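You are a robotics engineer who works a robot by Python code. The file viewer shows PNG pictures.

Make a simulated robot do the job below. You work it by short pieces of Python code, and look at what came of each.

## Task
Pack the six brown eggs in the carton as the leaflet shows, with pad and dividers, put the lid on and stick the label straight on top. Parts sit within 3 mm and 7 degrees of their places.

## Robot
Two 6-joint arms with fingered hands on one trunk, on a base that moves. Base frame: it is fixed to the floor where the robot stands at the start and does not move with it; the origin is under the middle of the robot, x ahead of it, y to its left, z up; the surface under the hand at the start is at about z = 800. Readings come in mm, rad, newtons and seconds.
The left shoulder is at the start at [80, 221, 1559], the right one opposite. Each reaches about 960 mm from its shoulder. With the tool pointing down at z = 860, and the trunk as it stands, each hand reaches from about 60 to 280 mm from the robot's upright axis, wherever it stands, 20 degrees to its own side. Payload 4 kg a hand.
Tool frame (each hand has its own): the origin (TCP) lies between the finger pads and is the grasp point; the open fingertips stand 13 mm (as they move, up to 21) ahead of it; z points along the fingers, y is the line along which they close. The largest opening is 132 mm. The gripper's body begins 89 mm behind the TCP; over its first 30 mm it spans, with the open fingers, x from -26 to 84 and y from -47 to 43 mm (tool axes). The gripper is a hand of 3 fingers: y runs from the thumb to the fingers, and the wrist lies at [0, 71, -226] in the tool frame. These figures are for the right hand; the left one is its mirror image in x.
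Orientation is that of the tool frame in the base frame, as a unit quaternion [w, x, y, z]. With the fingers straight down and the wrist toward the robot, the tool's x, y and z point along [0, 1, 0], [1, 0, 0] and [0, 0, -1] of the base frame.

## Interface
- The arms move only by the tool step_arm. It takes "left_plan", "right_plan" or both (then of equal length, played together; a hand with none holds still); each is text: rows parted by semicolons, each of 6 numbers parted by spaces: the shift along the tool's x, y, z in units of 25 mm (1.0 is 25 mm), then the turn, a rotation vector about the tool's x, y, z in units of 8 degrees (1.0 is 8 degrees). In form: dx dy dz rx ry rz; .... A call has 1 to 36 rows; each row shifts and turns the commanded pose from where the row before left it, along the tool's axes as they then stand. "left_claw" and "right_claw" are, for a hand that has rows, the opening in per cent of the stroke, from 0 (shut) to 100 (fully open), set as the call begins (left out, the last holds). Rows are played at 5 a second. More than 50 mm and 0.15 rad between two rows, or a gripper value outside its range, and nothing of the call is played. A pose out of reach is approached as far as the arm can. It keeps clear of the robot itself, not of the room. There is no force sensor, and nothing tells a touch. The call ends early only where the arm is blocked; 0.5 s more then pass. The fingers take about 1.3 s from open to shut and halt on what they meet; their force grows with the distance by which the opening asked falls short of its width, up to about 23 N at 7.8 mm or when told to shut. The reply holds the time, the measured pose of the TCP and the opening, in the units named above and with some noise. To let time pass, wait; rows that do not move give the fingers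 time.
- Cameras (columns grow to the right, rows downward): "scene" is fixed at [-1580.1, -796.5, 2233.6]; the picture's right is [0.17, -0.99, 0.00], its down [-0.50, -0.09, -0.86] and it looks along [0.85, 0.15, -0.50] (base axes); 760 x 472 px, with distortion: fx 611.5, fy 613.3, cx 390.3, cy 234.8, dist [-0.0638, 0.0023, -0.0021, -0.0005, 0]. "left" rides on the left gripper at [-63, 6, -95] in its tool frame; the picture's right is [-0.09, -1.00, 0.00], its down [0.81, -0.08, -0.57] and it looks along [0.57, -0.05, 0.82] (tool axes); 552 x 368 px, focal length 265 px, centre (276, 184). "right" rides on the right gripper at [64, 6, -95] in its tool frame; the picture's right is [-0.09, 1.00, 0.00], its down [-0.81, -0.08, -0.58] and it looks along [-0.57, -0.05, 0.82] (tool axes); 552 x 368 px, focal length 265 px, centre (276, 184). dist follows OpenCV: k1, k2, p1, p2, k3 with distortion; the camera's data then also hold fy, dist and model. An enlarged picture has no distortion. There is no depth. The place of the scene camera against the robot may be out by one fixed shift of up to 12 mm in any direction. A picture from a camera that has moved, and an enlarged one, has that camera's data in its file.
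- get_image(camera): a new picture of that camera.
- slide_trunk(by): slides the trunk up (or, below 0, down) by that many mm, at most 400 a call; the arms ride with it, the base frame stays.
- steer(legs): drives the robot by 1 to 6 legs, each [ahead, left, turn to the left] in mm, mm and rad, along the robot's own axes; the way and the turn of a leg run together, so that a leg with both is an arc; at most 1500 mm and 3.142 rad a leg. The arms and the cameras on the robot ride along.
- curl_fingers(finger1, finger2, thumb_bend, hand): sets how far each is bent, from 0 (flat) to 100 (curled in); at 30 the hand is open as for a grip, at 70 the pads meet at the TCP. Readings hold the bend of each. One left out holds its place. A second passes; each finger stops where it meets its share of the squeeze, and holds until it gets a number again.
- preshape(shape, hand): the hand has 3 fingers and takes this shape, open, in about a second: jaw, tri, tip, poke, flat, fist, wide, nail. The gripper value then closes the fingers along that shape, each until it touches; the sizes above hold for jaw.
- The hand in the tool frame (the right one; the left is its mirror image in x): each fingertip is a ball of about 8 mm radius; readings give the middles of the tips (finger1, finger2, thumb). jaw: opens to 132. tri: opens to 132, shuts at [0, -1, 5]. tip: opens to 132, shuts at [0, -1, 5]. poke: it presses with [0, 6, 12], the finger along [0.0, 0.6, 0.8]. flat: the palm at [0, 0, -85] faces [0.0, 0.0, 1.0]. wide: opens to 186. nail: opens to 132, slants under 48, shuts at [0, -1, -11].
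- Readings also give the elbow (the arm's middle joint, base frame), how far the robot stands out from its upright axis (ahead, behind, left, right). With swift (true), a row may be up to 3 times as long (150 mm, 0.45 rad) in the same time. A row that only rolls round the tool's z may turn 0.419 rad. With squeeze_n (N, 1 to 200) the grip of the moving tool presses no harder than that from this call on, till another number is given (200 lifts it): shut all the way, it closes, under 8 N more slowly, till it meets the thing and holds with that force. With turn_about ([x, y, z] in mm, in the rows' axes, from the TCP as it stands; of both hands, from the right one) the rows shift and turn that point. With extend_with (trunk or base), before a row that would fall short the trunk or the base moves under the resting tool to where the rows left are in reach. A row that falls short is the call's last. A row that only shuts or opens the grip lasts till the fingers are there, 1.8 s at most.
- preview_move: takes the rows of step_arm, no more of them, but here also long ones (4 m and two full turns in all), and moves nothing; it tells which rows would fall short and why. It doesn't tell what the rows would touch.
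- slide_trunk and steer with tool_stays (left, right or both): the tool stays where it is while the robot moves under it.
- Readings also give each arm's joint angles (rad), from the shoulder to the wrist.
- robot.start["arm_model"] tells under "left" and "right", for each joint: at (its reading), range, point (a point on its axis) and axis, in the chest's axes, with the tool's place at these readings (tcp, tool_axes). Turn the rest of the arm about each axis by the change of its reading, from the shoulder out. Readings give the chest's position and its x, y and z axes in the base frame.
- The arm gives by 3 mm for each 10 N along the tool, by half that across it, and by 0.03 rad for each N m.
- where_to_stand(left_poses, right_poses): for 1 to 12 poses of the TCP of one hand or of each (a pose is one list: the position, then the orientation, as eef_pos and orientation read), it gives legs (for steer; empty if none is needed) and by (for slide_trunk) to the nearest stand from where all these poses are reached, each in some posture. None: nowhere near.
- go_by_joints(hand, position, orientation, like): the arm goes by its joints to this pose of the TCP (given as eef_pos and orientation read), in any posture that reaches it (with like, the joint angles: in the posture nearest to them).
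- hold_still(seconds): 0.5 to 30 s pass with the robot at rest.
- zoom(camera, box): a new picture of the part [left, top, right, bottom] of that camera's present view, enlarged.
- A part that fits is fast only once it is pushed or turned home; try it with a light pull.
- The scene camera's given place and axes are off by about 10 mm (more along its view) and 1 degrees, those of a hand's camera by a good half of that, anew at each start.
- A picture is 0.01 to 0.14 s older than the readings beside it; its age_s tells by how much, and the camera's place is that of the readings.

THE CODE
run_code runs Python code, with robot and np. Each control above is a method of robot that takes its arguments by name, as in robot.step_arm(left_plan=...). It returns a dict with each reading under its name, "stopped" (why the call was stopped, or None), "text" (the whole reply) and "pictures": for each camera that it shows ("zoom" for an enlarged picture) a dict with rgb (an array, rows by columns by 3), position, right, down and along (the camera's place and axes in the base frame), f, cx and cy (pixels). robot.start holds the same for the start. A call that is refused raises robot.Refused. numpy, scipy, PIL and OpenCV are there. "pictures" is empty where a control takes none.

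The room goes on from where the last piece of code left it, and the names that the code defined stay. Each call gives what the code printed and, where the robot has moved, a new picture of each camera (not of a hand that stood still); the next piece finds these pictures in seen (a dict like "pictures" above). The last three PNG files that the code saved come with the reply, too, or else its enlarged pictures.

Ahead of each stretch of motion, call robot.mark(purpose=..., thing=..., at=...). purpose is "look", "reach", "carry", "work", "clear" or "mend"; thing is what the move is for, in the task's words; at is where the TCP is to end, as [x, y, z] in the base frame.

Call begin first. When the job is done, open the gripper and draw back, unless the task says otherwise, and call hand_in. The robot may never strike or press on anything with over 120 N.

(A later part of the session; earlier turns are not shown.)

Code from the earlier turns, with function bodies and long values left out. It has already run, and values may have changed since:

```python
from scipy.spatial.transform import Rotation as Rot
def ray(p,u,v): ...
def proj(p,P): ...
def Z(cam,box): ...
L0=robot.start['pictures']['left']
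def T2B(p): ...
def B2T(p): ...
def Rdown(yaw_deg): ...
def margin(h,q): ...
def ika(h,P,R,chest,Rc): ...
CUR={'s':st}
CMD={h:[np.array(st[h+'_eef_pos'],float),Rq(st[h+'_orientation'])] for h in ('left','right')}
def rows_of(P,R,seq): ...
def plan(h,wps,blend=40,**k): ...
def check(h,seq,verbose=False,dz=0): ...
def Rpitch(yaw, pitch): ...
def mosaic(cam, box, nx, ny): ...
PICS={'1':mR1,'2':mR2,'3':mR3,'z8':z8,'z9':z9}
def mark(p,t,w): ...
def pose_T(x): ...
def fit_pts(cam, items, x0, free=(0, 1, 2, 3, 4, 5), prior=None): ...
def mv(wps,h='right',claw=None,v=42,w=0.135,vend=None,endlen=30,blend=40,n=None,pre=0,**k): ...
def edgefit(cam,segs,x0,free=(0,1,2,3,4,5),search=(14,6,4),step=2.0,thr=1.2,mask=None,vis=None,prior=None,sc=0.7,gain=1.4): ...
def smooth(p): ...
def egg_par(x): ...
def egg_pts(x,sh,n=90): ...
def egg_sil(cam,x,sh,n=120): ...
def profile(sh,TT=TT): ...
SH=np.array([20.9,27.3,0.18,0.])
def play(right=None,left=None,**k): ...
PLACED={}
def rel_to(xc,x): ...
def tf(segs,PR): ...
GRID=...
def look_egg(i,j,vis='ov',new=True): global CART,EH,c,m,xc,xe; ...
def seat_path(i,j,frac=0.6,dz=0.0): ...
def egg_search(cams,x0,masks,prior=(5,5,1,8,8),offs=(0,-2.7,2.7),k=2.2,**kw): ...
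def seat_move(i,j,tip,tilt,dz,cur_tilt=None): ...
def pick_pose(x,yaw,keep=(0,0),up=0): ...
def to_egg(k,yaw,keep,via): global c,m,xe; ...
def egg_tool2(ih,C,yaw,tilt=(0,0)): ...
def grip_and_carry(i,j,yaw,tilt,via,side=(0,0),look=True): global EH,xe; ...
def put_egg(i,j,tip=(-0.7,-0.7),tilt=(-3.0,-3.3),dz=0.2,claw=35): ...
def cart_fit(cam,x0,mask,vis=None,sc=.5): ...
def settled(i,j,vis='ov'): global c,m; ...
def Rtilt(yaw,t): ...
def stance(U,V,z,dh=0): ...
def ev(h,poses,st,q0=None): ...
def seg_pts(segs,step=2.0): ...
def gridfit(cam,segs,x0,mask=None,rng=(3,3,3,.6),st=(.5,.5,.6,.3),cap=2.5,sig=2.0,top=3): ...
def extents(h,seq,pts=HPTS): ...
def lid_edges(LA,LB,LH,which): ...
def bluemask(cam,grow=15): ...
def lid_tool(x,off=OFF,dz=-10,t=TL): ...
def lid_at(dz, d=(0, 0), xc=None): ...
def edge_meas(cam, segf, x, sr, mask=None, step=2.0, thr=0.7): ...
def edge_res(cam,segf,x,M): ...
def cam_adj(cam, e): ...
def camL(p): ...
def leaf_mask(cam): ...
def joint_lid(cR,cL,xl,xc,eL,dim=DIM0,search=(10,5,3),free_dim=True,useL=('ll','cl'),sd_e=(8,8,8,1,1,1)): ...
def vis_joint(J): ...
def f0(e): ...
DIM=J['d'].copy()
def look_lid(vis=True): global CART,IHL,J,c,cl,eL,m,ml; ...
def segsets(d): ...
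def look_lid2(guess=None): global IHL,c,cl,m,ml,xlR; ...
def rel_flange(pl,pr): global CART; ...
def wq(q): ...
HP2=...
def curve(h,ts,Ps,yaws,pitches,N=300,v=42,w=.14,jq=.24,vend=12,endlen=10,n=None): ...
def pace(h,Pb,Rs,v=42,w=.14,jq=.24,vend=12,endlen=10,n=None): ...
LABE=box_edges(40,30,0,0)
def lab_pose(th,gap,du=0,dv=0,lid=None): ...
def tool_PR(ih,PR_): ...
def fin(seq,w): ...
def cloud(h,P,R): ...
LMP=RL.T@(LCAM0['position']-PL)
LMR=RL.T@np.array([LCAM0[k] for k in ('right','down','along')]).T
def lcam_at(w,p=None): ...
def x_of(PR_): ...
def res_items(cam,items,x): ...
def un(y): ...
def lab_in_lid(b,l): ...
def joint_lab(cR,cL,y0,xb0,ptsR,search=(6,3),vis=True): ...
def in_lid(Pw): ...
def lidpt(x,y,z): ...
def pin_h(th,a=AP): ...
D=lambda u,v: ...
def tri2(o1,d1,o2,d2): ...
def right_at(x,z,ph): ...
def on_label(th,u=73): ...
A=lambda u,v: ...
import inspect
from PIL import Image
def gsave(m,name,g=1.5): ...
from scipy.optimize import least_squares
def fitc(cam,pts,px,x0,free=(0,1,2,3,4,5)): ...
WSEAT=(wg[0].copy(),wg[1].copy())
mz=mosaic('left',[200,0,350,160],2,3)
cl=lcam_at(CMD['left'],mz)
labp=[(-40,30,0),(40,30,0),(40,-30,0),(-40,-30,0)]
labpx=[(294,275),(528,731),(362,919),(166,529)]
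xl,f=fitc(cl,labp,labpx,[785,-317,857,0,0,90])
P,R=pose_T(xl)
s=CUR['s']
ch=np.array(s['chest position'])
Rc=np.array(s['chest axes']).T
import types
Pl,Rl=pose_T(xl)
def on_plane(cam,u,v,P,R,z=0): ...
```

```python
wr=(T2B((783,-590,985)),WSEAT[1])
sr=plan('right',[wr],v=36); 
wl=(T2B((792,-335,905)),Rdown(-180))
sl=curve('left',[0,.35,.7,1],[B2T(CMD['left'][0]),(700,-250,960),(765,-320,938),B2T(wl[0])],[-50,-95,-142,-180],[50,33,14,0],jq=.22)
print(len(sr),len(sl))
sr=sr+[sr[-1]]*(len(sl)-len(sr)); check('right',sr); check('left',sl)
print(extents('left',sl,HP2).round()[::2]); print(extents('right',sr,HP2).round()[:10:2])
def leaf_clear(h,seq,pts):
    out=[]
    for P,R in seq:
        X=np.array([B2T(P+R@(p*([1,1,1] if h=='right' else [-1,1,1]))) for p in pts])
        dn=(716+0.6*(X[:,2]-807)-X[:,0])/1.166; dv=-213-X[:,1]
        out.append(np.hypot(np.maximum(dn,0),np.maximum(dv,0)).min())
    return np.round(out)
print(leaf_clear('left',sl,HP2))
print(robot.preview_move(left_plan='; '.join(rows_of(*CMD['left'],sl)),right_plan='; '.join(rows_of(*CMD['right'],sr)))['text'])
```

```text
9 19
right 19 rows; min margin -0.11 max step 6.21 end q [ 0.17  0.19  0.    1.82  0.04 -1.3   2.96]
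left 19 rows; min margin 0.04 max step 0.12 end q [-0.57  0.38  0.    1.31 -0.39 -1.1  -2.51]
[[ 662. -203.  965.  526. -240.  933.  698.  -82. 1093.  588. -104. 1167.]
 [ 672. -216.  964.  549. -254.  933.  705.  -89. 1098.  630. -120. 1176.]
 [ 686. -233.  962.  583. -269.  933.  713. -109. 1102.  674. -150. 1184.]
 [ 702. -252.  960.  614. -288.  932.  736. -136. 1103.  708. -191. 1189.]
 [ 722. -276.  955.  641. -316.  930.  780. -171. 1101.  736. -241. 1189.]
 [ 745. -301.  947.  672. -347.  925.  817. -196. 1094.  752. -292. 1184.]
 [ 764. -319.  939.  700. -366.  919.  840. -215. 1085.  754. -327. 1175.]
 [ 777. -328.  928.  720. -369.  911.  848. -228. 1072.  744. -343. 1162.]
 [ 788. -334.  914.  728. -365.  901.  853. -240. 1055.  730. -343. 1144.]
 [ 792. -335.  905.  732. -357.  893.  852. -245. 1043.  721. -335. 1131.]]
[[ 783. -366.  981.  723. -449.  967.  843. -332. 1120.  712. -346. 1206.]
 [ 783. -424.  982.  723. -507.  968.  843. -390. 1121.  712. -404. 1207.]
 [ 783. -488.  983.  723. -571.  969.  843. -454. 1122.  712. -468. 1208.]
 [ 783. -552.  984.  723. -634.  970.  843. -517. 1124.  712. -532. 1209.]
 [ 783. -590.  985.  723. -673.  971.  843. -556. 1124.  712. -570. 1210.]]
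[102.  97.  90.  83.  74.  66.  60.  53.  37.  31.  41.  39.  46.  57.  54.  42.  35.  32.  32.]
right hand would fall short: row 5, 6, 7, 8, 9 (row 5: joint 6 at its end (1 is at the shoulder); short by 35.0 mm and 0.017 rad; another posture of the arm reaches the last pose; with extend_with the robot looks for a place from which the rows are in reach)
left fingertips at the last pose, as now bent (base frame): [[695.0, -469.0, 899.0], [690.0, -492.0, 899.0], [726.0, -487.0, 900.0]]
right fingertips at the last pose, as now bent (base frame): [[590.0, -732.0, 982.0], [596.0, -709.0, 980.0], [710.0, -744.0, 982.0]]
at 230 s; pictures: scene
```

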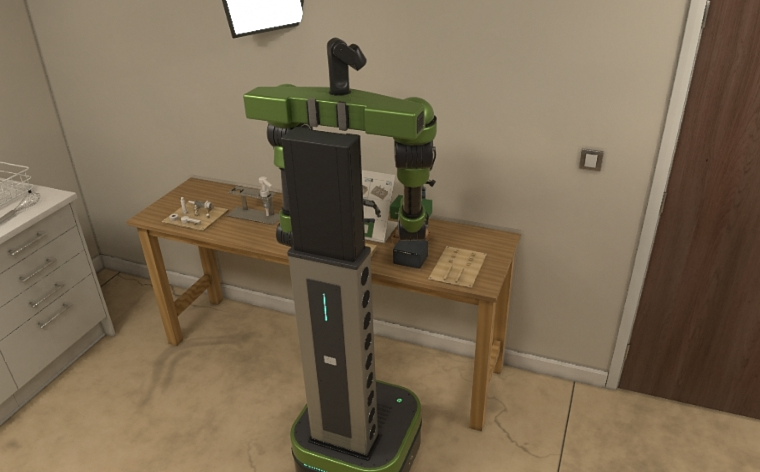

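```python
wr=(T2B((790,-590,965)),Rtilt(152,5))
sr=plan('right',[wr],v=36); 
sl=curve('left',[0,.35,.7,1],[B2T(CMD['left'][0]),(700,-250,955),(765,-320,932),B2T(wl[0])],[-50,-95,-142,-180],[50,38,16,0],jq=.22)
print(len(sr),len(sl))
sr=sr+[sr[-1]]*(len(sl)-len(sr)); check('right',sr); check('left',sl)
print(leaf_clear('left',sl,HP2)); print(extents('left',sl).round()[::3])
print(robot.preview_move(left_plan='; '.join(rows_of(*CMD['left'],sl)),right_plan='; '.join(rows_of(*CMD['right'],sr)))['text'])
```

```text
9 20
right 20 rows; min margin 0.18 max step 0.06 end q [ 0.09  0.22  0.    1.7  -0.33 -1.31 -2.79]
left 20 rows; min margin 0.09 max step 0.12 end q [-0.57  0.38  0.    1.31 -0.39 -1.1  -2.51]
[102.  96.  89.  81.  72.  64.  58.  49.  35.  25.  35.  34.  39.  49.  59.  48.  39.  33.  32.  32.]
[[ 662. -203.  965.  525. -265.  898.  719.  -78. 1092.  586. -102. 1165.]
 [ 679. -224.  961.  564. -292.  898.  723.  -91. 1094.  648. -120. 1172.]
 [ 700. -251.  955.  613. -321.  899.  740. -127. 1095.  708. -168. 1177.]
 [ 730. -285.  946.  655. -364.  901.  803. -174. 1091.  750. -243. 1179.]
 [ 759. -316.  935.  682. -390.  904.  843. -208. 1082.  762. -313. 1172.]
 [ 778. -329.  922.  692. -386.  904.  865. -229. 1066.  747. -342. 1157.]
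 [ 791. -335.  907.  707. -367.  901.  876. -244. 1046.  724. -338. 1135.]]
every row is in reach
left fingertips at the last pose, as now bent (base frame): [[695.0, -469.0, 899.0], [691.0, -492.0, 899.0], [726.0, -487.0, 900.0]]
right fingertips at the last pose, as now bent (base frame): [[604.0, -705.0, 962.0], [620.0, -687.0, 960.0], [705.0, -772.0, 962.0]]
at 230 s; pictures: scene
```

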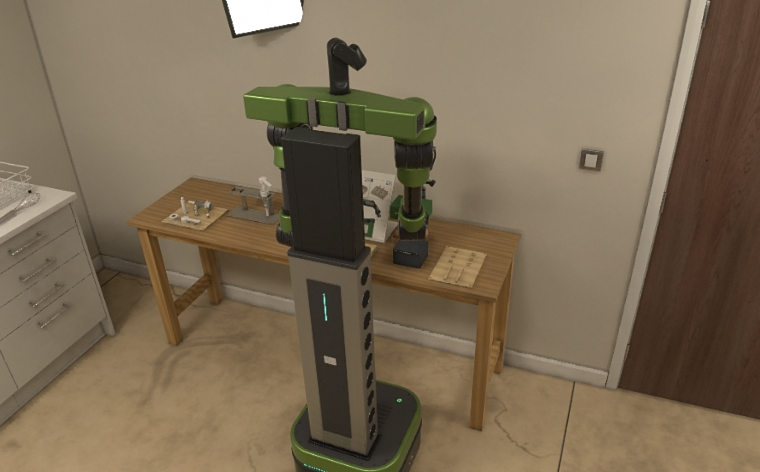

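```python
mark('mend','label',T2B((792,-335,858)))
r=robot.preshape(shape='nail',hand='left'); CUR['s']=r
print(r['left_fingertips'],r['left_gripper_width'],r['left_eef_pos'],CMD['left'][0])
r=play(right=sr,left=sl,left_claw=42)
print(r['left_fingertips'],r['left_gripper_width'],r['left_bend'])
ml=mosaic('left',[0,0,552,368],3,3); gsave(ml,'ml.png',1.6)
```

```text
[[-12.3, 72.2, 6.1], [12.2, 72.2, 6.3], [-0.3, -73.1, 5.1]] 131.2 [606.2, -325.2, 964.1] [ 607.45 -326.51  965.  ]
right T [ 788.51 -587.13  967.5 ] err [-1.49  2.87  2.5 ] rot err deg [-0.07  0.03  0.12] w 102.8 q [0.08, 0.215, 0.0, 1.737, -0.337, -1.326, -2.784]
left T [ 790.25 -334.2   904.7 ] err [-1.75  0.8  -0.3 ] rot err deg [-0.09  0.07 -0.05] w 55.8 q [-0.565, 0.36, 0.0, 1.346, -0.386, -1.115, -2.519]
t 235.8 stopped None chest z 1461.4
[[-12.2, 36.5, -6.3], [11.7, 35.6, -5.8], [-0.5, -37.1, -6.4]] 55.8 [55.0, 55.0, 48.0]
at 236 s; pictures: scene, right, left, ml.png
```

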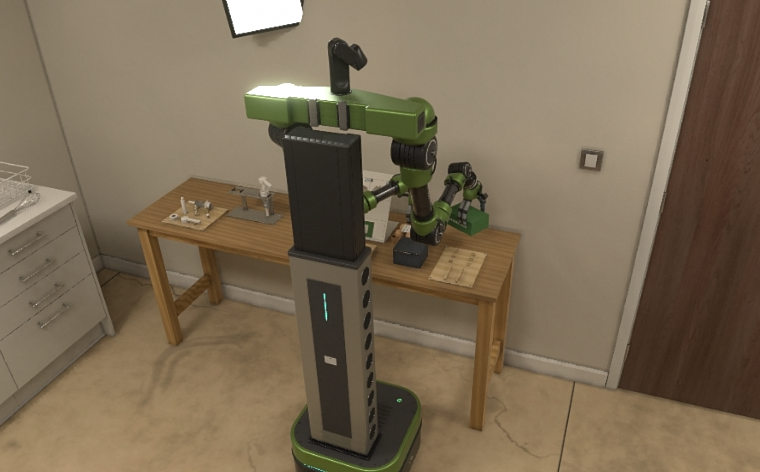

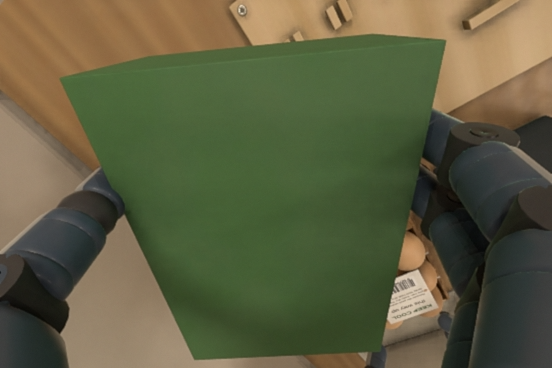

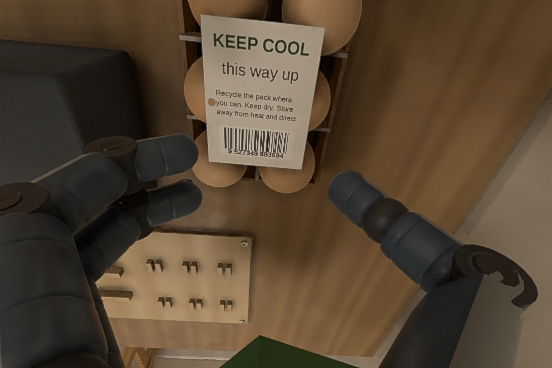

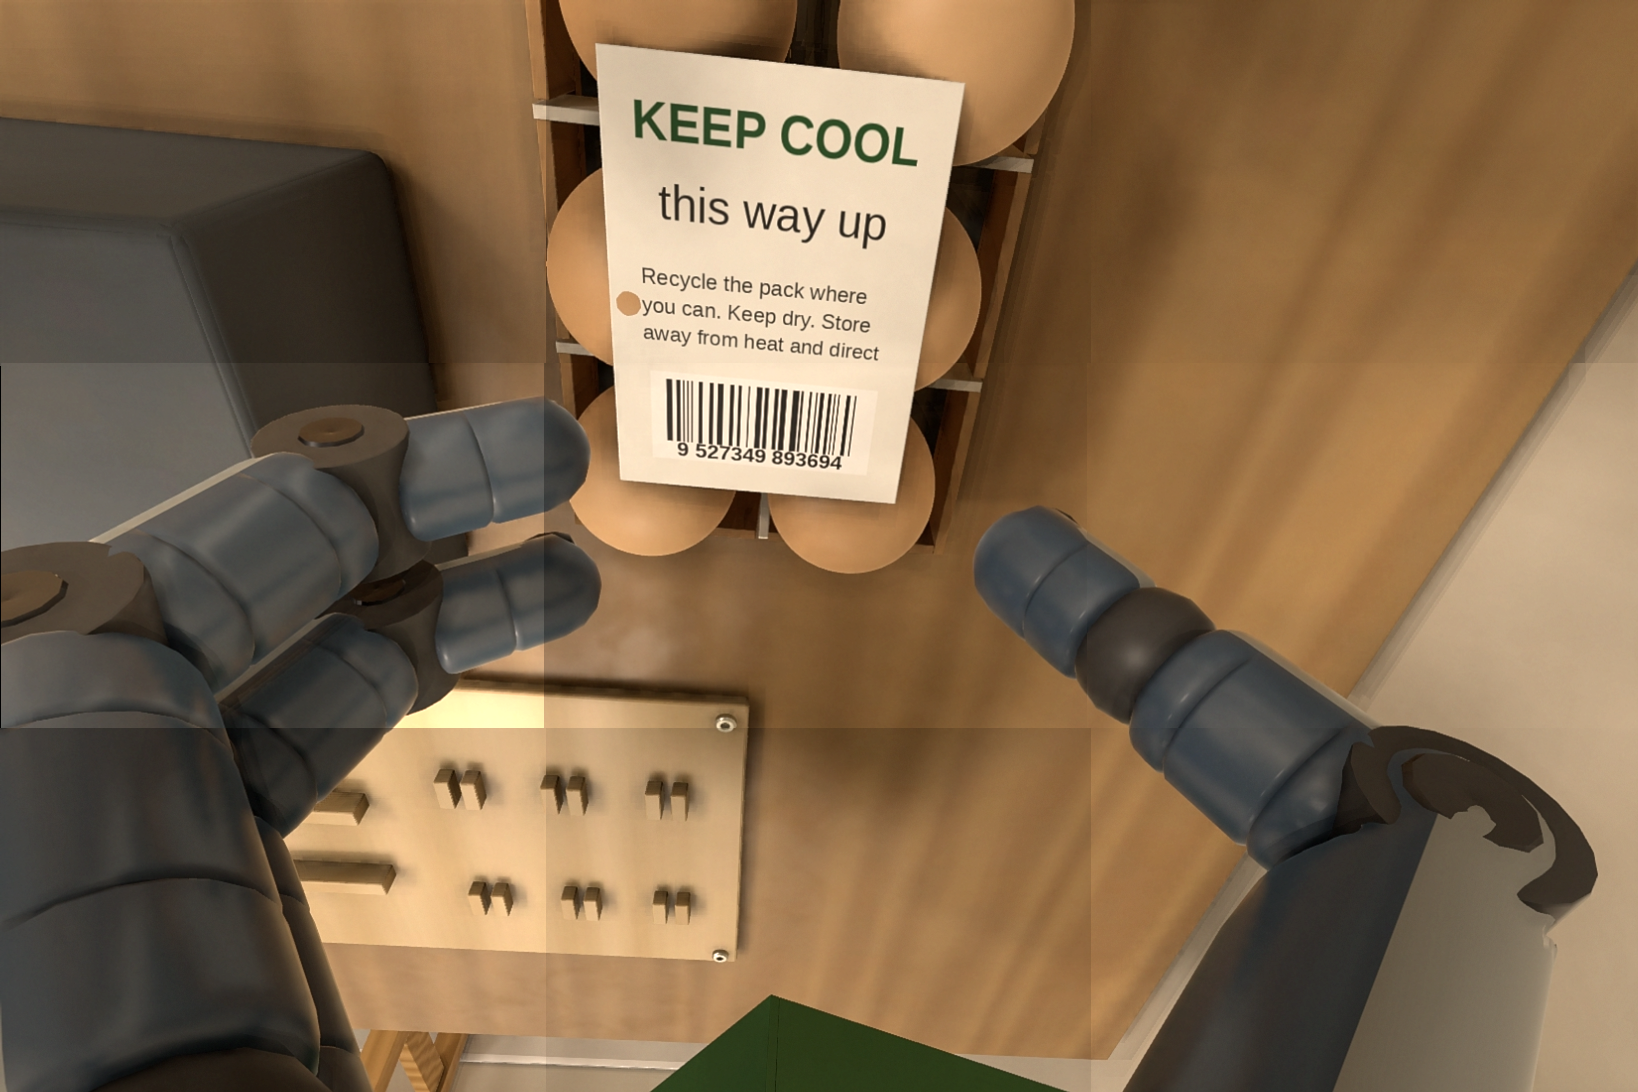

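```python
cl=lcam_at(CMD['left'],ml); ML1=ml; CL1=cl
labpx=[(620.5,480.5),(596,43.5),(965,84),(895,503.5)]
xl,f=fitc(cl,labp,labpx,xl); print(xl,f)
Pl,Rl=pose_T(xl); print([B2T(Pl+Rl@np.array(q)).round(1) for q in labp])
Pt,Rt=CMD['left']
def tool_on_x(cam,u,v,x,w=None):
    Pt,Rt=CMD['left'] if w is None else w
    o,d=ray(cam,u,v); o=Rt.T@(o-Pt); d=Rt.T@d; return o+d*(x-o[0])/d[0]
for q in r['left_fingertips']: print(q,proj(cl,Pt+Rt@np.array(q)))
print('hub',tool_on_x(cl,331,431,-22),'thumb joint',tool_on_x(cl,1143,655,0),'thumb nail',tool_on_x(cl,1066,512,-4))
a=mosaic('left',[140,120,220,230],2,2); b=mosaic('left',[310,150,420,250],2,2)
gsave(a,'a.png',2.2); gsave(b,'b.png',2.2)
mr=mosaic('right',[350,220,470,368],2,2); gsave(mr,'mr.png',1.8)
```

```text
[ 782.51 -320.24  853.43   -1.59    0.78   90.08] [-0.29 -0.1   0.08  0.41  0.23 -0.34 -0.13 -0.02]
[array([ 752.6, -360.3,  854.2]), array([ 752.5, -280.3,  852.1]), array([ 812.5, -280.2,  852.6]), array([ 812.6, -360.2,  854.7])]
[-12.2, 36.5, -6.3] [535.67 455.63]
[11.7, 35.6, -5.8] [561.26 596.72]
[-0.5, -37.1, -6.4] [1065.73  570.58]
hub [-22.    52.29 -21.6 ] thumb joint [  0.   -42.98 -22.86] thumb nail [ -4.   -38.86   3.98]
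at 236 s; pictures: a.png, b.png, mr.png
```

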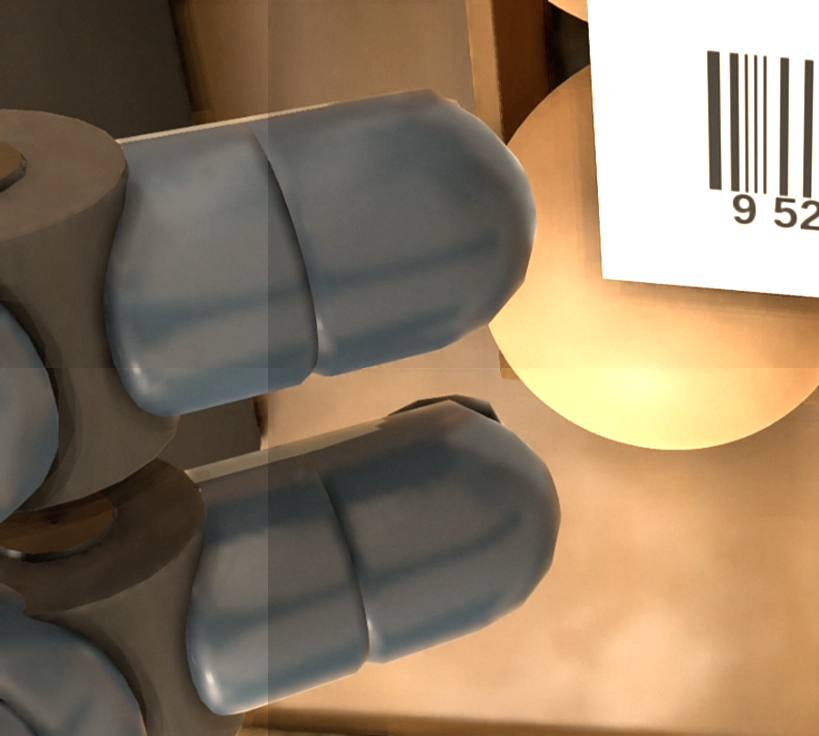

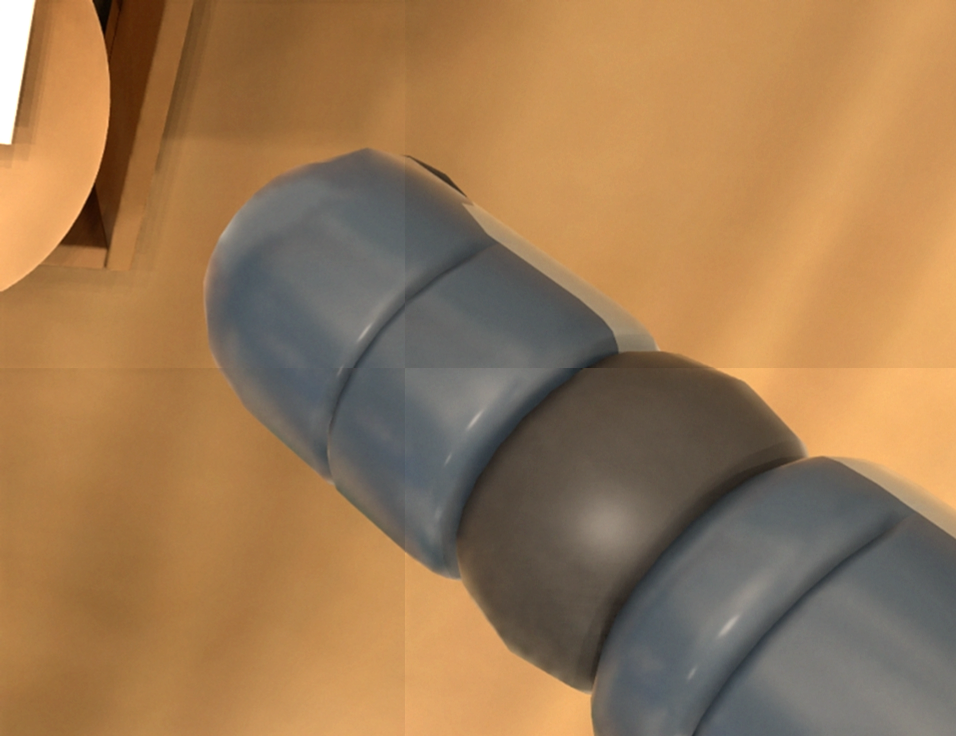

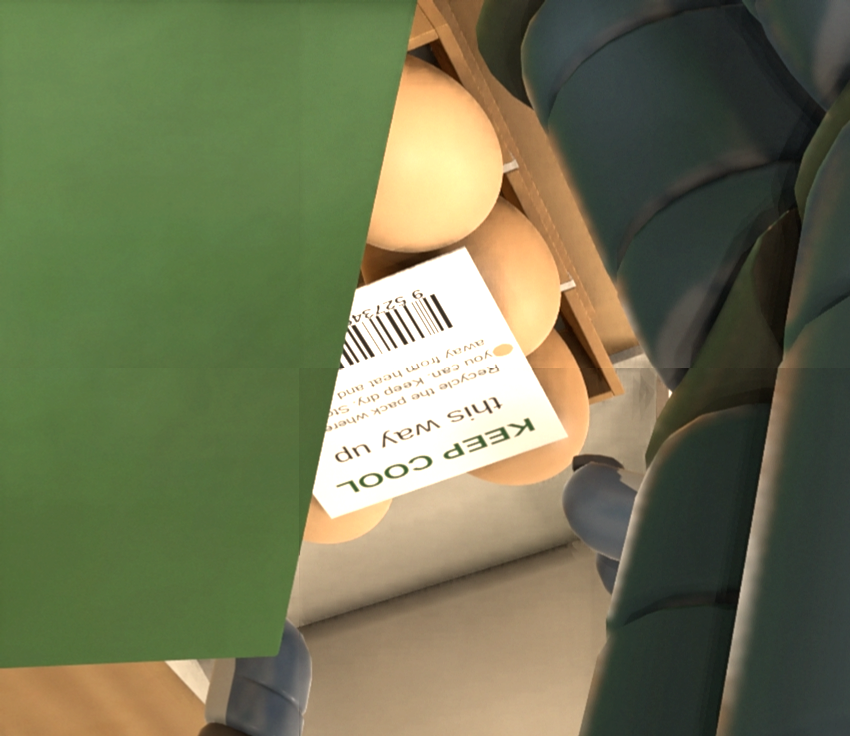

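```python
def cam_tool(p,e):   # camera in the left tool frame, with mount correction e (mm, deg)
    A=Rot.from_rotvec(np.radians(e[3:6])).as_matrix()@LMR
    o=dict(p); o.update(position=LMP+e[:3],right=A[:,0],down=A[:,1],along=A[:,2]); return o
def cam_w(p,e,w):
    c=cam_tool(p,e); o=dict(c); o['position']=w[0]+w[1]@c['position']
    for k in ('right','down','along'): o[k]=w[1]@c[k]
    return o
def raydist(cam,uv,C):
    o,d=ray(cam,*uv); d=d/np.linalg.norm(d); return np.linalg.norm(np.cross(C-o,d))
tips=np.mean([robot.get_image(camera='left').get('left_fingertips',r['left_fingertips']) for _ in range(12)],0); print(tips)
BALLS=[(a,[(440,97),(490,125),(523,170),(536,225),(527,278),(490,322),(450,347)],tips[0]),
       (a,[(455,400),(505,425),(545,465),(560,512),(553,563),(520,606),(470,632)],tips[1]),
       (b,[(368,149),(300,168),(250,200),(215,245),(205,290),(212,345),(243,403)],tips[2])]
def resb(y):
    e=y[:6]; rr=[ (raydist(cam_tool(m,e),uv,np.array(C))-y[6+(k==2)])/0.3 for k,(m,P_,C) in enumerate(BALLS) for uv in P_]
    return np.r_[rr,e[:3]/4,e[3:]/0.6,(y[6:]-8)/0.3]
so=least_squares(resb,np.r_[np.zeros(6),8,8]); print(so.x,np.round(so.fun[:21]*.3,2)); EL=so.x[:6]
cl=cam_w(ml,EL,CMD['left']); xl,f=fitc(cl,labp,labpx,xl); print(xl,f)
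xl0,f=fitc(cam_w(mz,EL,(T2B((660,-200,965)),Rpitch(-50,50))),labp,[(294,275),(528,731),(362,919),(166,529)],xl); print(xl0,f)
print('hub',tool_on_x(cl,331,431,-22),'thumb joint',tool_on_x(cl,1143,655,0),'thumb nail',tool_on_x(cl,1066,512,-4))
print(SH, PLACED)
```

```text
[[-12.2  36.5  -6.3]
 [ 11.7  35.6  -5.8]
 [ -0.5 -37.1  -6.4]]
[-3.3  -1.08 -4.77  0.53  0.22 -0.9   8.02  8.61] [-0.17  0.08  0.19  0.32  0.51  0.34  0.41  0.38 -0.28 -0.37 -0.4  -0.31 -0.36 -0.3   0.66 -0.06 -0.17 -0.01 -0.07 -0.04  0.29]
[ 785.75 -317.56  858.34   -2.19    0.52   90.97] [-0.29 -0.1   0.08  0.41  0.23 -0.34 -0.13 -0.02]
[ 786.12 -316.55  855.61   -1.05    0.74   90.97] [-0.12  0.28  0.09 -0.23 -0.06  0.33  0.1  -0.4 ]
hub [-22.    52.28 -22.15] thumb joint [  0.   -48.63 -24.  ] thumb nail [ -4.   -44.52   4.58]
[20.9  27.3   0.18  0.  ] {(1, 1): array([ 814.61, -270.64,  835.35,    4.5 ,   -7.09]), (1, 0): array([ 808.62, -318.46,  835.77,   -4.32,   -7.15]), (1, -1): array([ 807.58, -368.21,  835.58,   -4.33,   -4.64]), (-1, 1): array([ 766.4 , -270.38,  835.67,   10.02,   -6.67]), (-1, 0): array([ 759.92, -319.08,  834.03,   -4.36,  -10.15]), (-1, -1): array([ 758.82, -365.88,  834.83,   -5.  ,   -2.77])}
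at 236 s; pictures: none, as the robot has not moved
```

```python
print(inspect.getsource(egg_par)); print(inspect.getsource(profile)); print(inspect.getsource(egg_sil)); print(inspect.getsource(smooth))
print(robot.get_image(camera='left').keys())
print(type(L0), L0.keys() if isinstance(L0,dict) else None, robot.start.get('left_fingertips'), robot.start.get('left_gripper_width'))
print(type(PICS), list(PICS.keys()) if isinstance(PICS,dict) else len(PICS))
```

```text
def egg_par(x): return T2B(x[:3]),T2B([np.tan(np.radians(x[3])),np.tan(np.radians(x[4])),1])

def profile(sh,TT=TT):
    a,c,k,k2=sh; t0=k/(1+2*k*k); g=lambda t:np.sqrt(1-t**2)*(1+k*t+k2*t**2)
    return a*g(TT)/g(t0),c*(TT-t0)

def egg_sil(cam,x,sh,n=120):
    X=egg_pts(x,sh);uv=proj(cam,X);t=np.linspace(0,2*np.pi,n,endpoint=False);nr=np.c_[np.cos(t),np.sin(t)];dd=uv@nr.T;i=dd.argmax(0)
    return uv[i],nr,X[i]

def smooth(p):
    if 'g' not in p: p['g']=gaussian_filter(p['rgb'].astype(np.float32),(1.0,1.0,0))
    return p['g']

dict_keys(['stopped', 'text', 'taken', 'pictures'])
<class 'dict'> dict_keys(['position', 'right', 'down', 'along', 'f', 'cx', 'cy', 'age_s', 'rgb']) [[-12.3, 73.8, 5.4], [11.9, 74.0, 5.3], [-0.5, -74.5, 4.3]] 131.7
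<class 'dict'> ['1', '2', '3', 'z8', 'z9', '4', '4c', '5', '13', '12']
at 236 s; pictures: none, as the robot has not moved
```

```python
import cv2
def polymask(m,polys,dil=8):
    M_=np.zeros(m['rgb'].shape[:2],np.uint8)
    for p in polys: cv2.fillPoly(M_,[np.array(p,np.int32)],1)
    return cv2.dilate(M_,np.ones((2*dil+1,2*dil+1),np.uint8))>0
cl=cam_w(ml,EL,CMD['left']); Pl,Rl=pose_T(xl)
mk=polymask(ml,[labpx,[(400,400),(560,395),(592,450),(585,500),(605,580),(400,700)]])
EG2={}
zc=xl[2]-27.3+4.6
for key,x0 in PLACED.items():
    x0=np.array(x0); x0[2]=zc; x0[0]-=1
    try:
        x=egg_search([cl],x0,[mk],prior=(5,5,.3,6,6),zmin=None)
        X=np.array([B2T(q) for q in egg_pts(x,SH)]); ap=X[X[:,2].argmax()]
        EG2[key]=x; print(key,ap,'in label',Rl.T@(T2B(ap)-Pl))
    except Exception as e: print(key,e)
im=np.clip(ml['rgb']*1.6,0,255).astype(np.uint8).copy()
for x in EG2.values():
    for q in egg_sil(cl,x,SH,60)[0]: cv2.circle(im,(int(round(q[0])),int(round(q[1]))),1,(0,0,255),-1)
Image.fromarray(im[0:620,480:1140]).resize((1320,1240),Image.LANCZOS).save('a.png')
Image.fromarray(L0['rgb']).resize((1656,1104),Image.BICUBIC).save('b.png')
```

```text
egg [ 814.79 -271.43  835.77    6.22   -7.34] sd [0.06 0.17 0.31 1.59 4.23] n [34] med [0.02] shift [-0. -0.]
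(1, 1) [ 814.8  -271.39  858.44] in label [ 45.65 -29.85   0.93]
egg [ 809.63 -319.38  835.65   -4.65  -12.75] sd [0.11 0.22 0.3  3.7  2.31] n [34] med [0.02] shift [-0. -0.]
(1, 0) [ 809.55 -319.97  858.3 ] in label [ -2.81 -23.75  -0.56]
egg [ 808.74 -366.79  836.84   -3.15  -13.  ] sd [0.09 0.24 0.24 2.01 3.2 ] n [65] med [0.02] shift [-0. -0.]
(1, -1) [ 808.6  -367.29  859.49] in label [-50.12 -22.    -0.76]
egg [ 765.36 -270.15  835.43    8.87   -7.52] sd [0.15 0.22 0.32 5.68 5.99] n [13] med [0.03] shift [0. 0.]
(-1, 1) [ 765.31 -269.92  858.08] in label [47.97 19.6   1.54]
egg [ 759.77 -319.42  835.61   -1.77  -13.01] sd [0.15 0.18 0.3  3.86 2.86] n [37] med [0.02] shift [0. 0.]
(-1, 0) [ 759.83 -319.86  858.27] in label [-1.86 25.96  0.34]
egg [ 759.65 -367.54  835.77   -0.63   -4.32] sd [0.13 0.23 0.28 3.21 3.19] n [41] med [0.02] shift [-0. -0.]
(-1, -1) [ 759.68 -367.36  858.45] in label [-49.33  26.93  -0.89]
at 236 s; pictures: a.png, b.png
```

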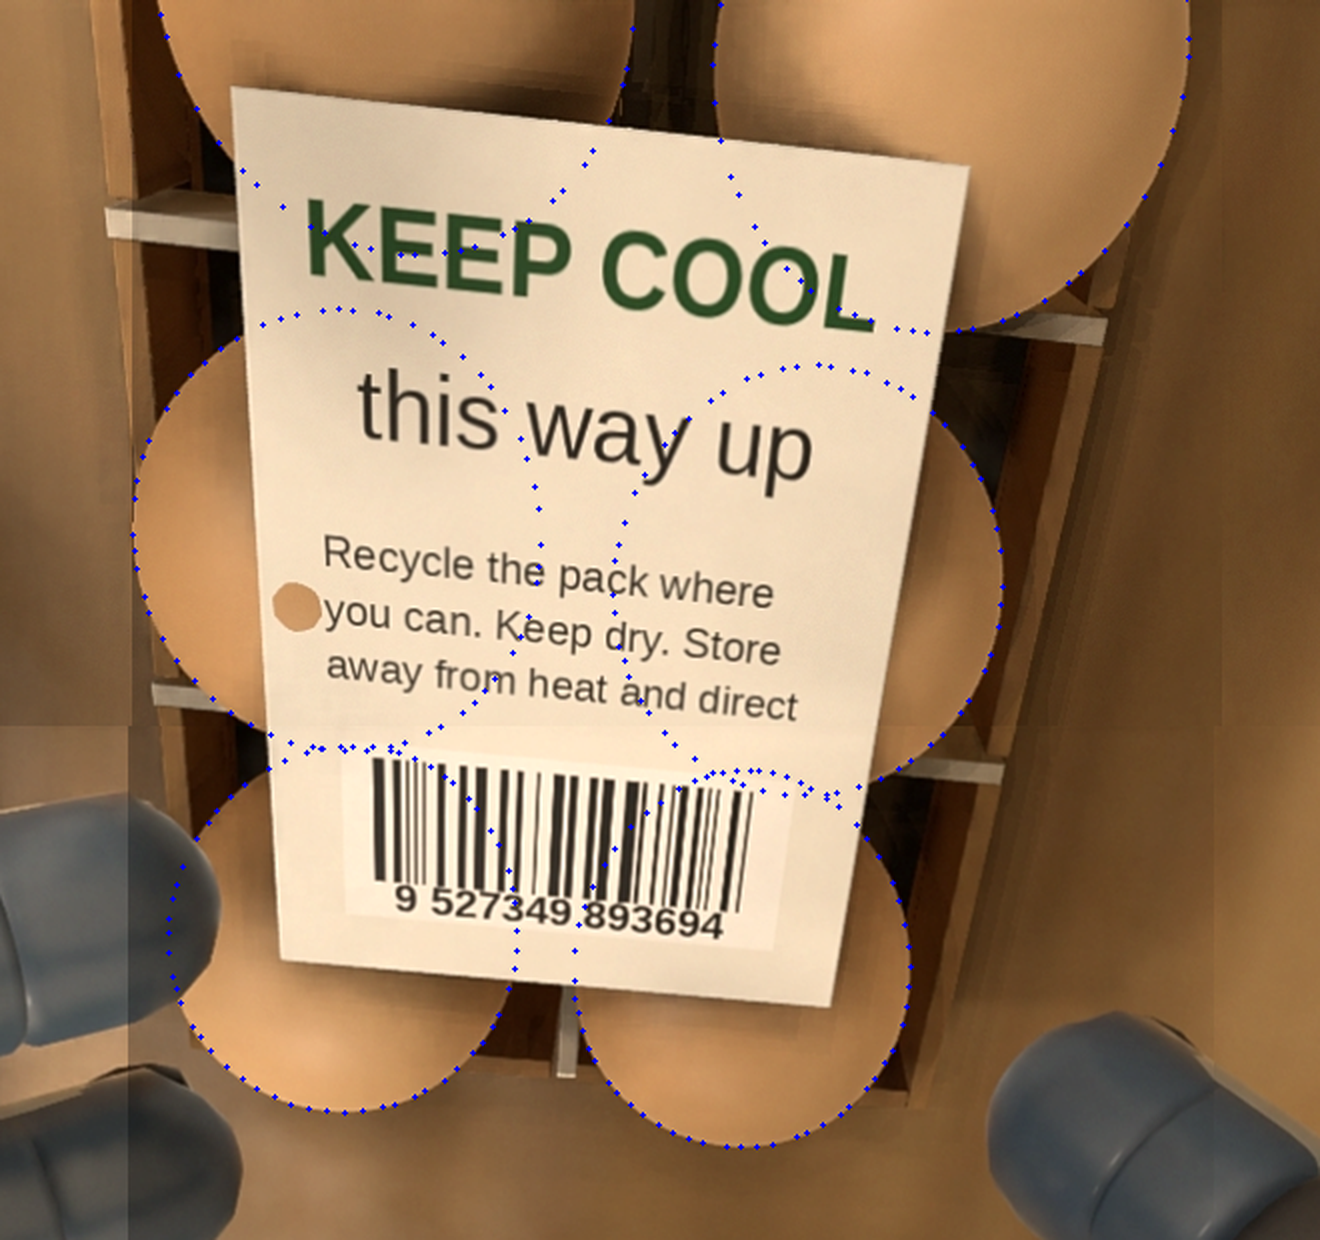

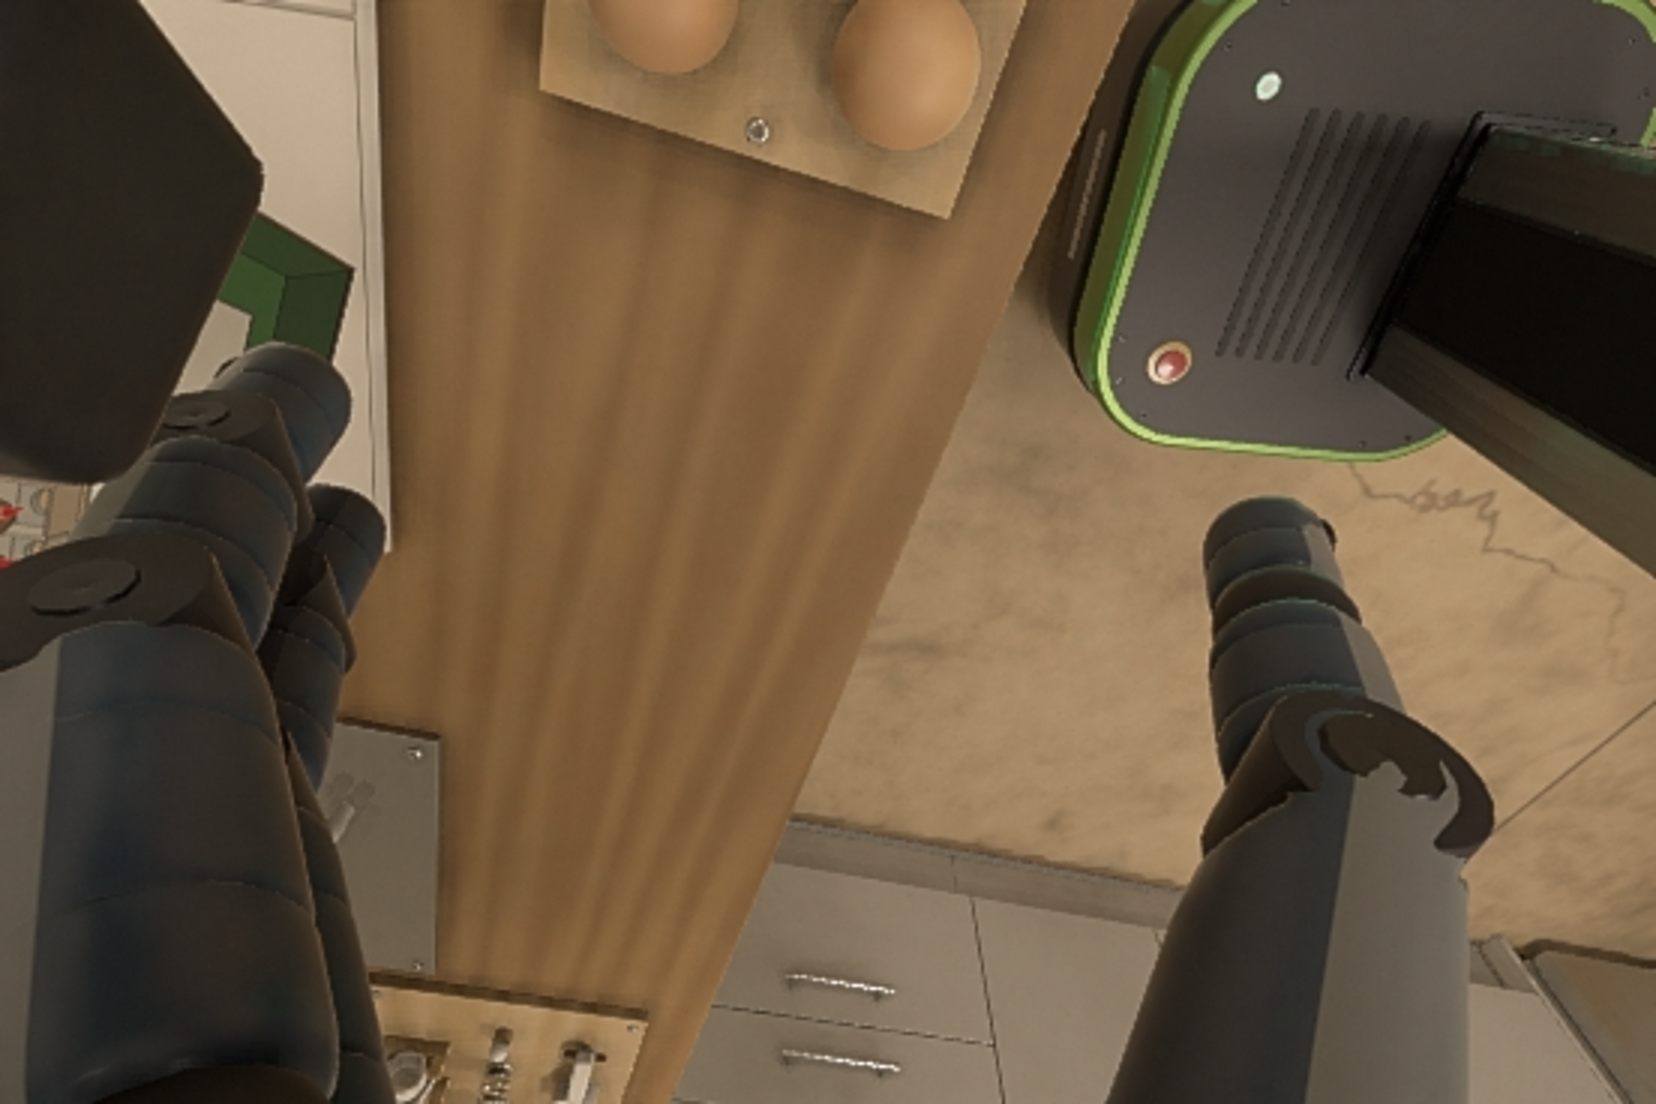

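```python
up=lambda L:[((x+.5)/3-.5,(y+.5)/3-.5) for x,y in L]
st=robot.start['left_fingertips']
B3=[(m_,P_,np.array(C_),k) for k,(m_,P_,C_) in enumerate(BALLS)]
B3+=[(L0,up([(245,352),(275,342),(310,350),(338,372),(351,402),(345,435)]),np.array([-12,74,5.2]),0),
     (L0,up([(312,484),(345,484),(372,500),(386,527),(380,556)]),np.array([12,74,5.2]),1),
     (L0,up([(1204,555),(1208,527),(1228,505),(1262,496),(1300,503)]),np.array([0,-74.8,4.2]),2),
     (ML1,[(705,376),(728,392),(743,430),(737,458),(718,478)],np.array([-12,16.1,5.7]),0),
     (ML1,[(695,506),(722,520),(738,553),(730,583)],np.array([12,16.1,5.7]),1),
     (ML1,[(905,457),(872,467),(850,493),(845,520),(853,548)],np.array([0,-17.5,4.6]),2)]
B3[0]=(B3[0][0],B3[0][1],np.array([-12,36.05,-6.05]),0);B3[1]=(B3[1][0],B3[1][1],np.array([12,36.05,-6.05]),1);B3[2]=(B3[2][0],B3[2][1],np.array([0,-37.1,-6.4]),2)
def resb(y):
    e=y[:6]; rr=[(raydist(cam_tool(m,e),uv,C)-y[6+(k==2)])/0.35 for (m,P_,C,k) in B3 for uv in P_]
    return np.r_[rr,e[:3]/4,e[3:]/0.6,(y[6:]-8)/0.5]
so=least_squares(resb,np.r_[EL,8,8]); print(so.x,np.round(so.fun[:-8]*.35,1)); EL=so.x[:6]
print('sd',np.sqrt(np.diag(np.linalg.inv(so.jac.T@so.jac))))
cl=cam_w(ml,EL,CMD['left']); xl_old=xl.copy(); xl,f=fitc(cl,labp,labpx,xl); print(xl,f)
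xl0,f=fitc(cam_w(mz,EL,(T2B((660,-200,965)),Rpitch(-50,50))),labp,[(294,275),(528,731),(362,919),(166,529)],xl); print(xl0,f)
print('hub',tool_on_x(cl,331,431,-22),'thumb joint',tool_on_x(cl,1143,655,0),'thumb nail',tool_on_x(cl,1066,512,-4))
```

```text
[-3.66 -2.15 -2.35  0.2   1.11 -0.24  8.    9.03] [-0.2 -0.   0.   0.1  0.2  0.   0.1  0.8  0.3  0.2  0.  -0.1 -0.5 -0.7  0.2 -0.2 -0.   0.3  0.2  0.2  0.3 -0.6 -0.3 -0.5 -0.5 -0.2  0.5  0.5  0.4 -0.  -0.4
 -0.6 -0.4 -0.   0.2 -0.1  0.2 -0.2 -0.2  0.1  0.5  0.8  0.2  0.   0.2  0.3  0.2 -0.1 -0.3 -0.2  0.1]
sd [0.73 0.57 0.54 0.19 0.41 0.16 0.13 0.16]
[ 785.39 -319.45  856.75   -2.61    1.49   90.31] [-0.29 -0.1   0.08  0.41  0.23 -0.34 -0.13 -0.02]
[ 790.34 -315.29  856.36   -1.53   -0.43   91.21] [-0.12  0.28  0.09 -0.23 -0.06  0.33  0.1  -0.4 ]
hub [-22.    51.89 -21.21] thumb joint [  0.   -47.43 -23.94] thumb nail [ -4.   -42.95   3.34]
at 236 s; pictures: none, as the robot has not moved
```

```python
wl=(T2B((782.8,-343.2,868.5)),Rdown(-179.7))
mark('mend','label',wl[0]-[0,0,11])
r=mv([wl],h='left',claw=36,v=14,vend=6,endlen=8,squeeze_n=10)
print(r['left_fingertips'],r['left_gripper_width'],r['left_bend']); RD48=r
ml=mosaic('left',[92,0,460,276],4,3); gsave(ml,'ml.png',1.7)
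mr=mosaic('right',[370,240,450,340],1,2); gsave(mr,'mr.png',1.8); print(ml['rgb'].shape,mr['rgb'].shape)
```

```text
left 6 rows; min margin 0.50 max step 0.05 end q [-0.59  0.38  0.    1.21 -0.43 -1.02 -2.43]
left T [ 781.69 -343.37  866.6 ] err [-1.11 -0.17 -1.9 ] rot err deg [-0.09  0.07 -0.35] w 47.4 q [-0.588, 0.353, 0.0, 1.25, -0.422, -1.03, -2.447]
t 237.3 stopped None chest z 1461.4
[[-12.4, 32.3, -10.7], [12.5, 32.3, -11.4], [0.2, -32.8, -12.2]] 47.4 [59.0, 59.0, 48.0]
(1104, 1656, 3) (713, 551, 3)
at 237 s; pictures: scene, left, ml.png, mr.png
```

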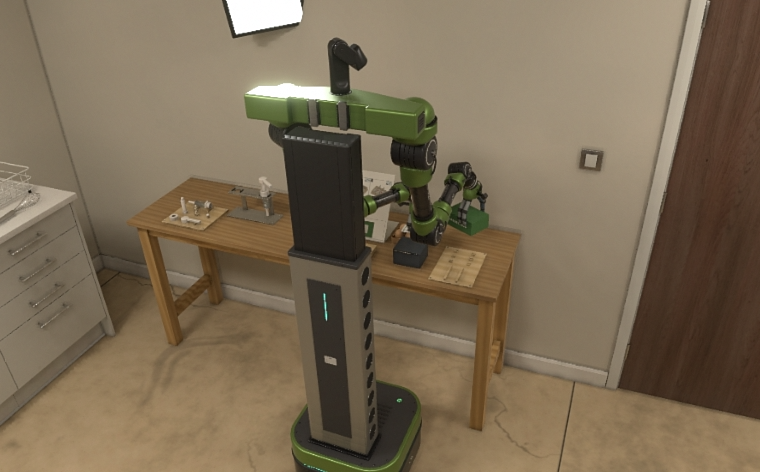

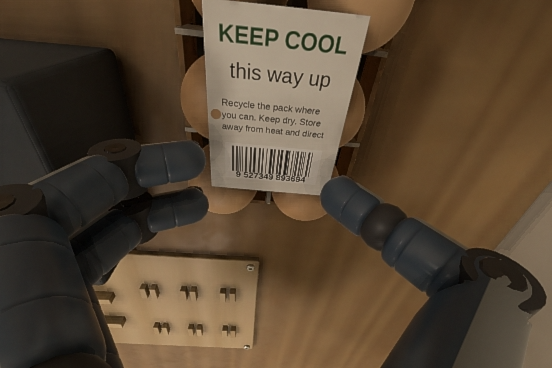

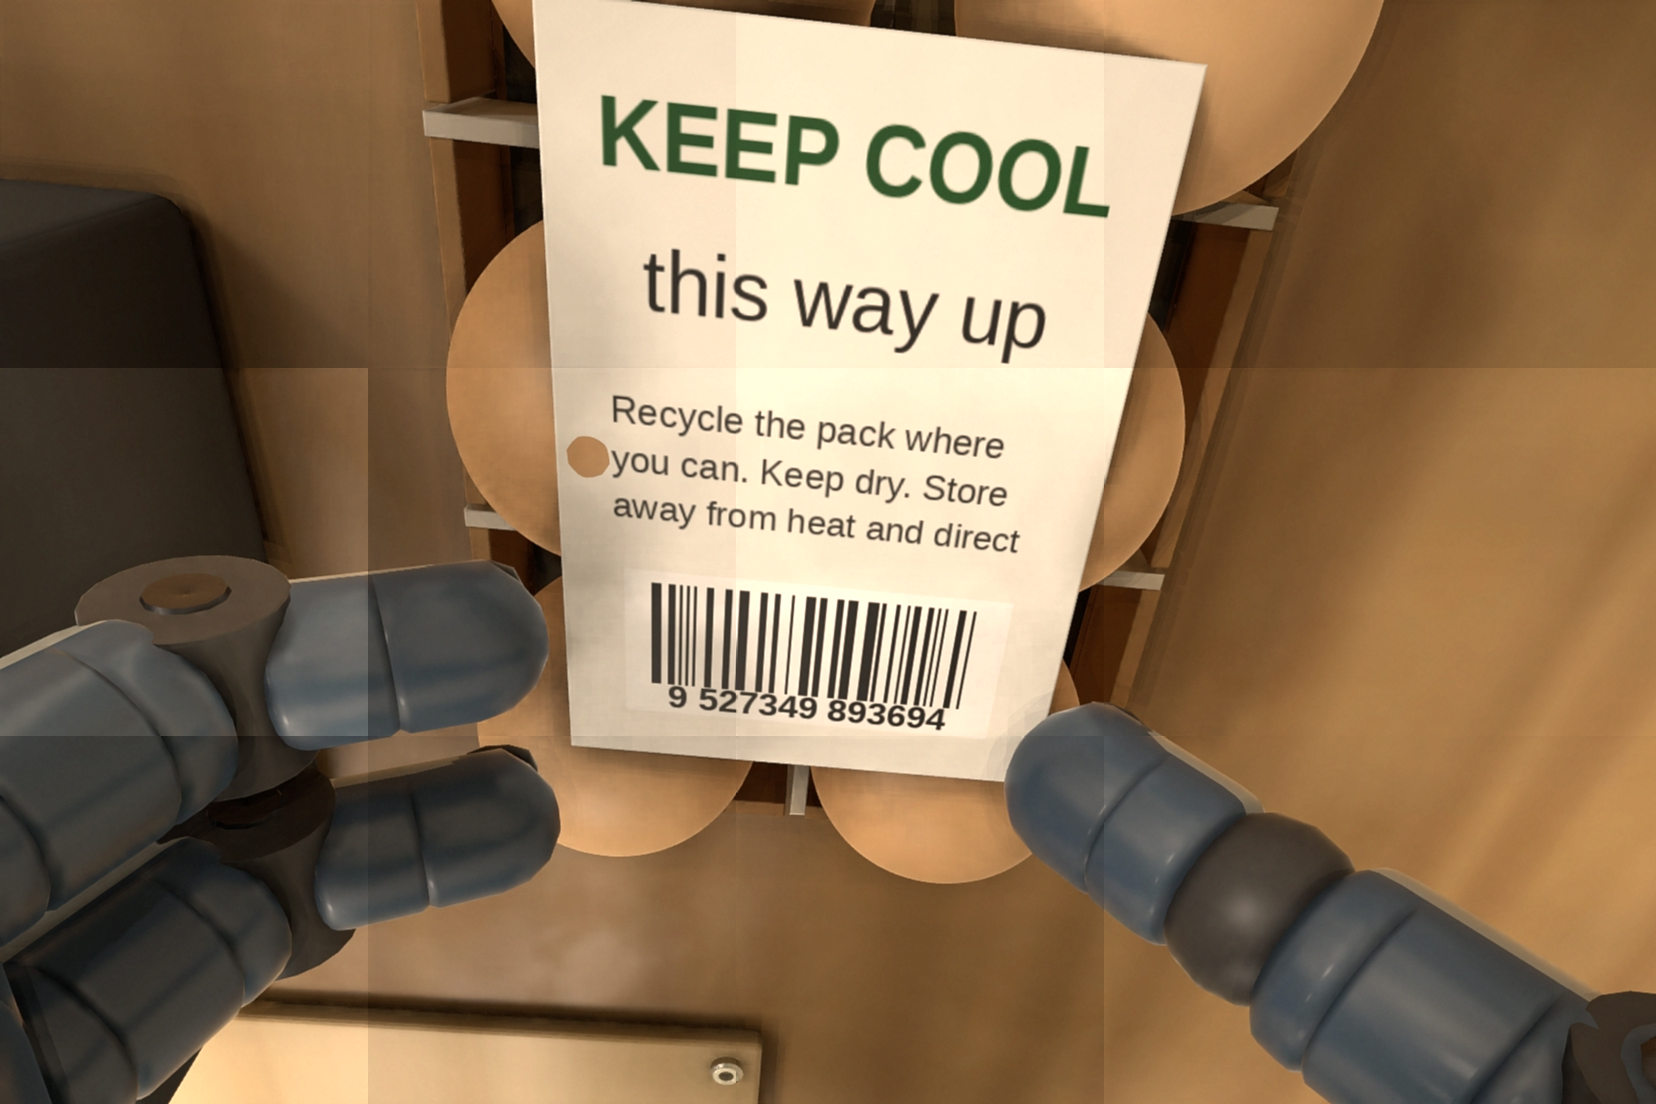

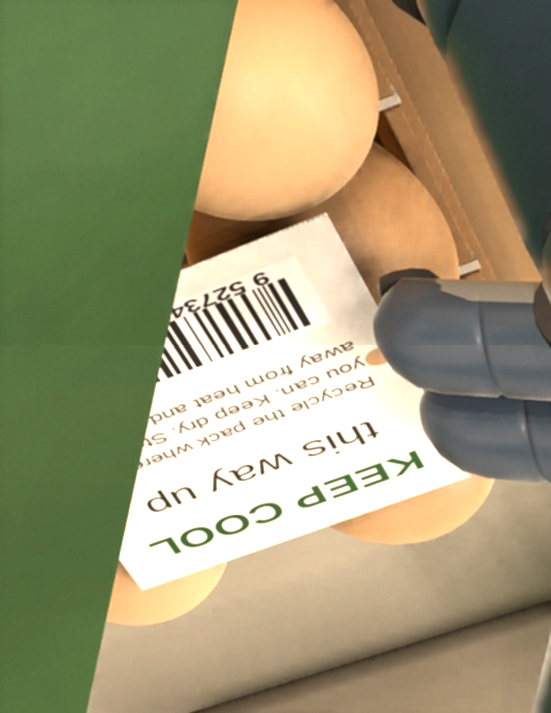

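```python
ML2=ml; MR2=mr; WL2=(CMD['left'][0].copy(),CMD['left'][1].copy())
def labfit(cam,x0,near,far,pts):
    it=[('p',labp[i],np.array(q)) for i,q in pts]+[('l',labp[0],labp[1],q) for q in near]+[('l',labp[2],labp[3],q) for q in far]
    return fit_pts(cam,it,x0)
cl=cam_w(ml,EL,CMD['left'])
xl=edgefit(cl,LABE,labfit(cl,xl,[(533.5,5)],[],[(0,(571,744.5)),(2,(1207.5,65))] ) if False else fit_pts(cl,[('p',labp[0],np.array((571,744.5))),('p',labp[2],np.array((1207.5,65))),('l',labp[0],labp[1],(533.5,5)),('l',labp[1],labp[2],(640,3)),('l',labp[2],labp[3],(1050,712)),('l',labp[3],labp[0],(1000,780.5))],xl),mask=polymask(ml,[[(1000,700),(1130,690),(1130,900),(1000,860)]]),search=(3,2),thr=.7)
print(xl); Pl,Rl=pose_T(xl)
print('poke',on_plane(cl,587.5,456.5,Pl,Rl))
a=Z('left',[92+440/4.5,720/4,92+600/4.5,900/4]) if False else None
A=mosaic('left',[180,170,220,225],1,1); B=mosaic('right',[415,270,455,305],1,1); C=mosaic('left',[305,165,365,215],1,1)
for m_,n_ in ((A,'a.png'),(B,'b.png'),(C,'c.png')):
    Image.fromarray(np.clip(m_['rgb']*2.4,0,255).astype(np.uint8)).resize((m_['rgb'].shape[1]*2,m_['rgb'].shape[0]*2),Image.BICUBIC).save(n_); print(m_['rgb'].shape)
```

```text
pose [ 785.38 -319.36  856.67   -2.86    0.97   90.64] rms px 0.6 max 1.1
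edgefit [ 785.28 -319.28  856.83   -2.77    1.04   90.61] n 113 of 140 med px 0.06
[ 785.28 -319.28  856.83   -2.77    1.04   90.61]
poke [-1.47 26.53  0.  ]
(368, 552, 3)
(368, 552, 3)
(368, 552, 3)
at 237 s; pictures: a.png, b.png, c.png
```

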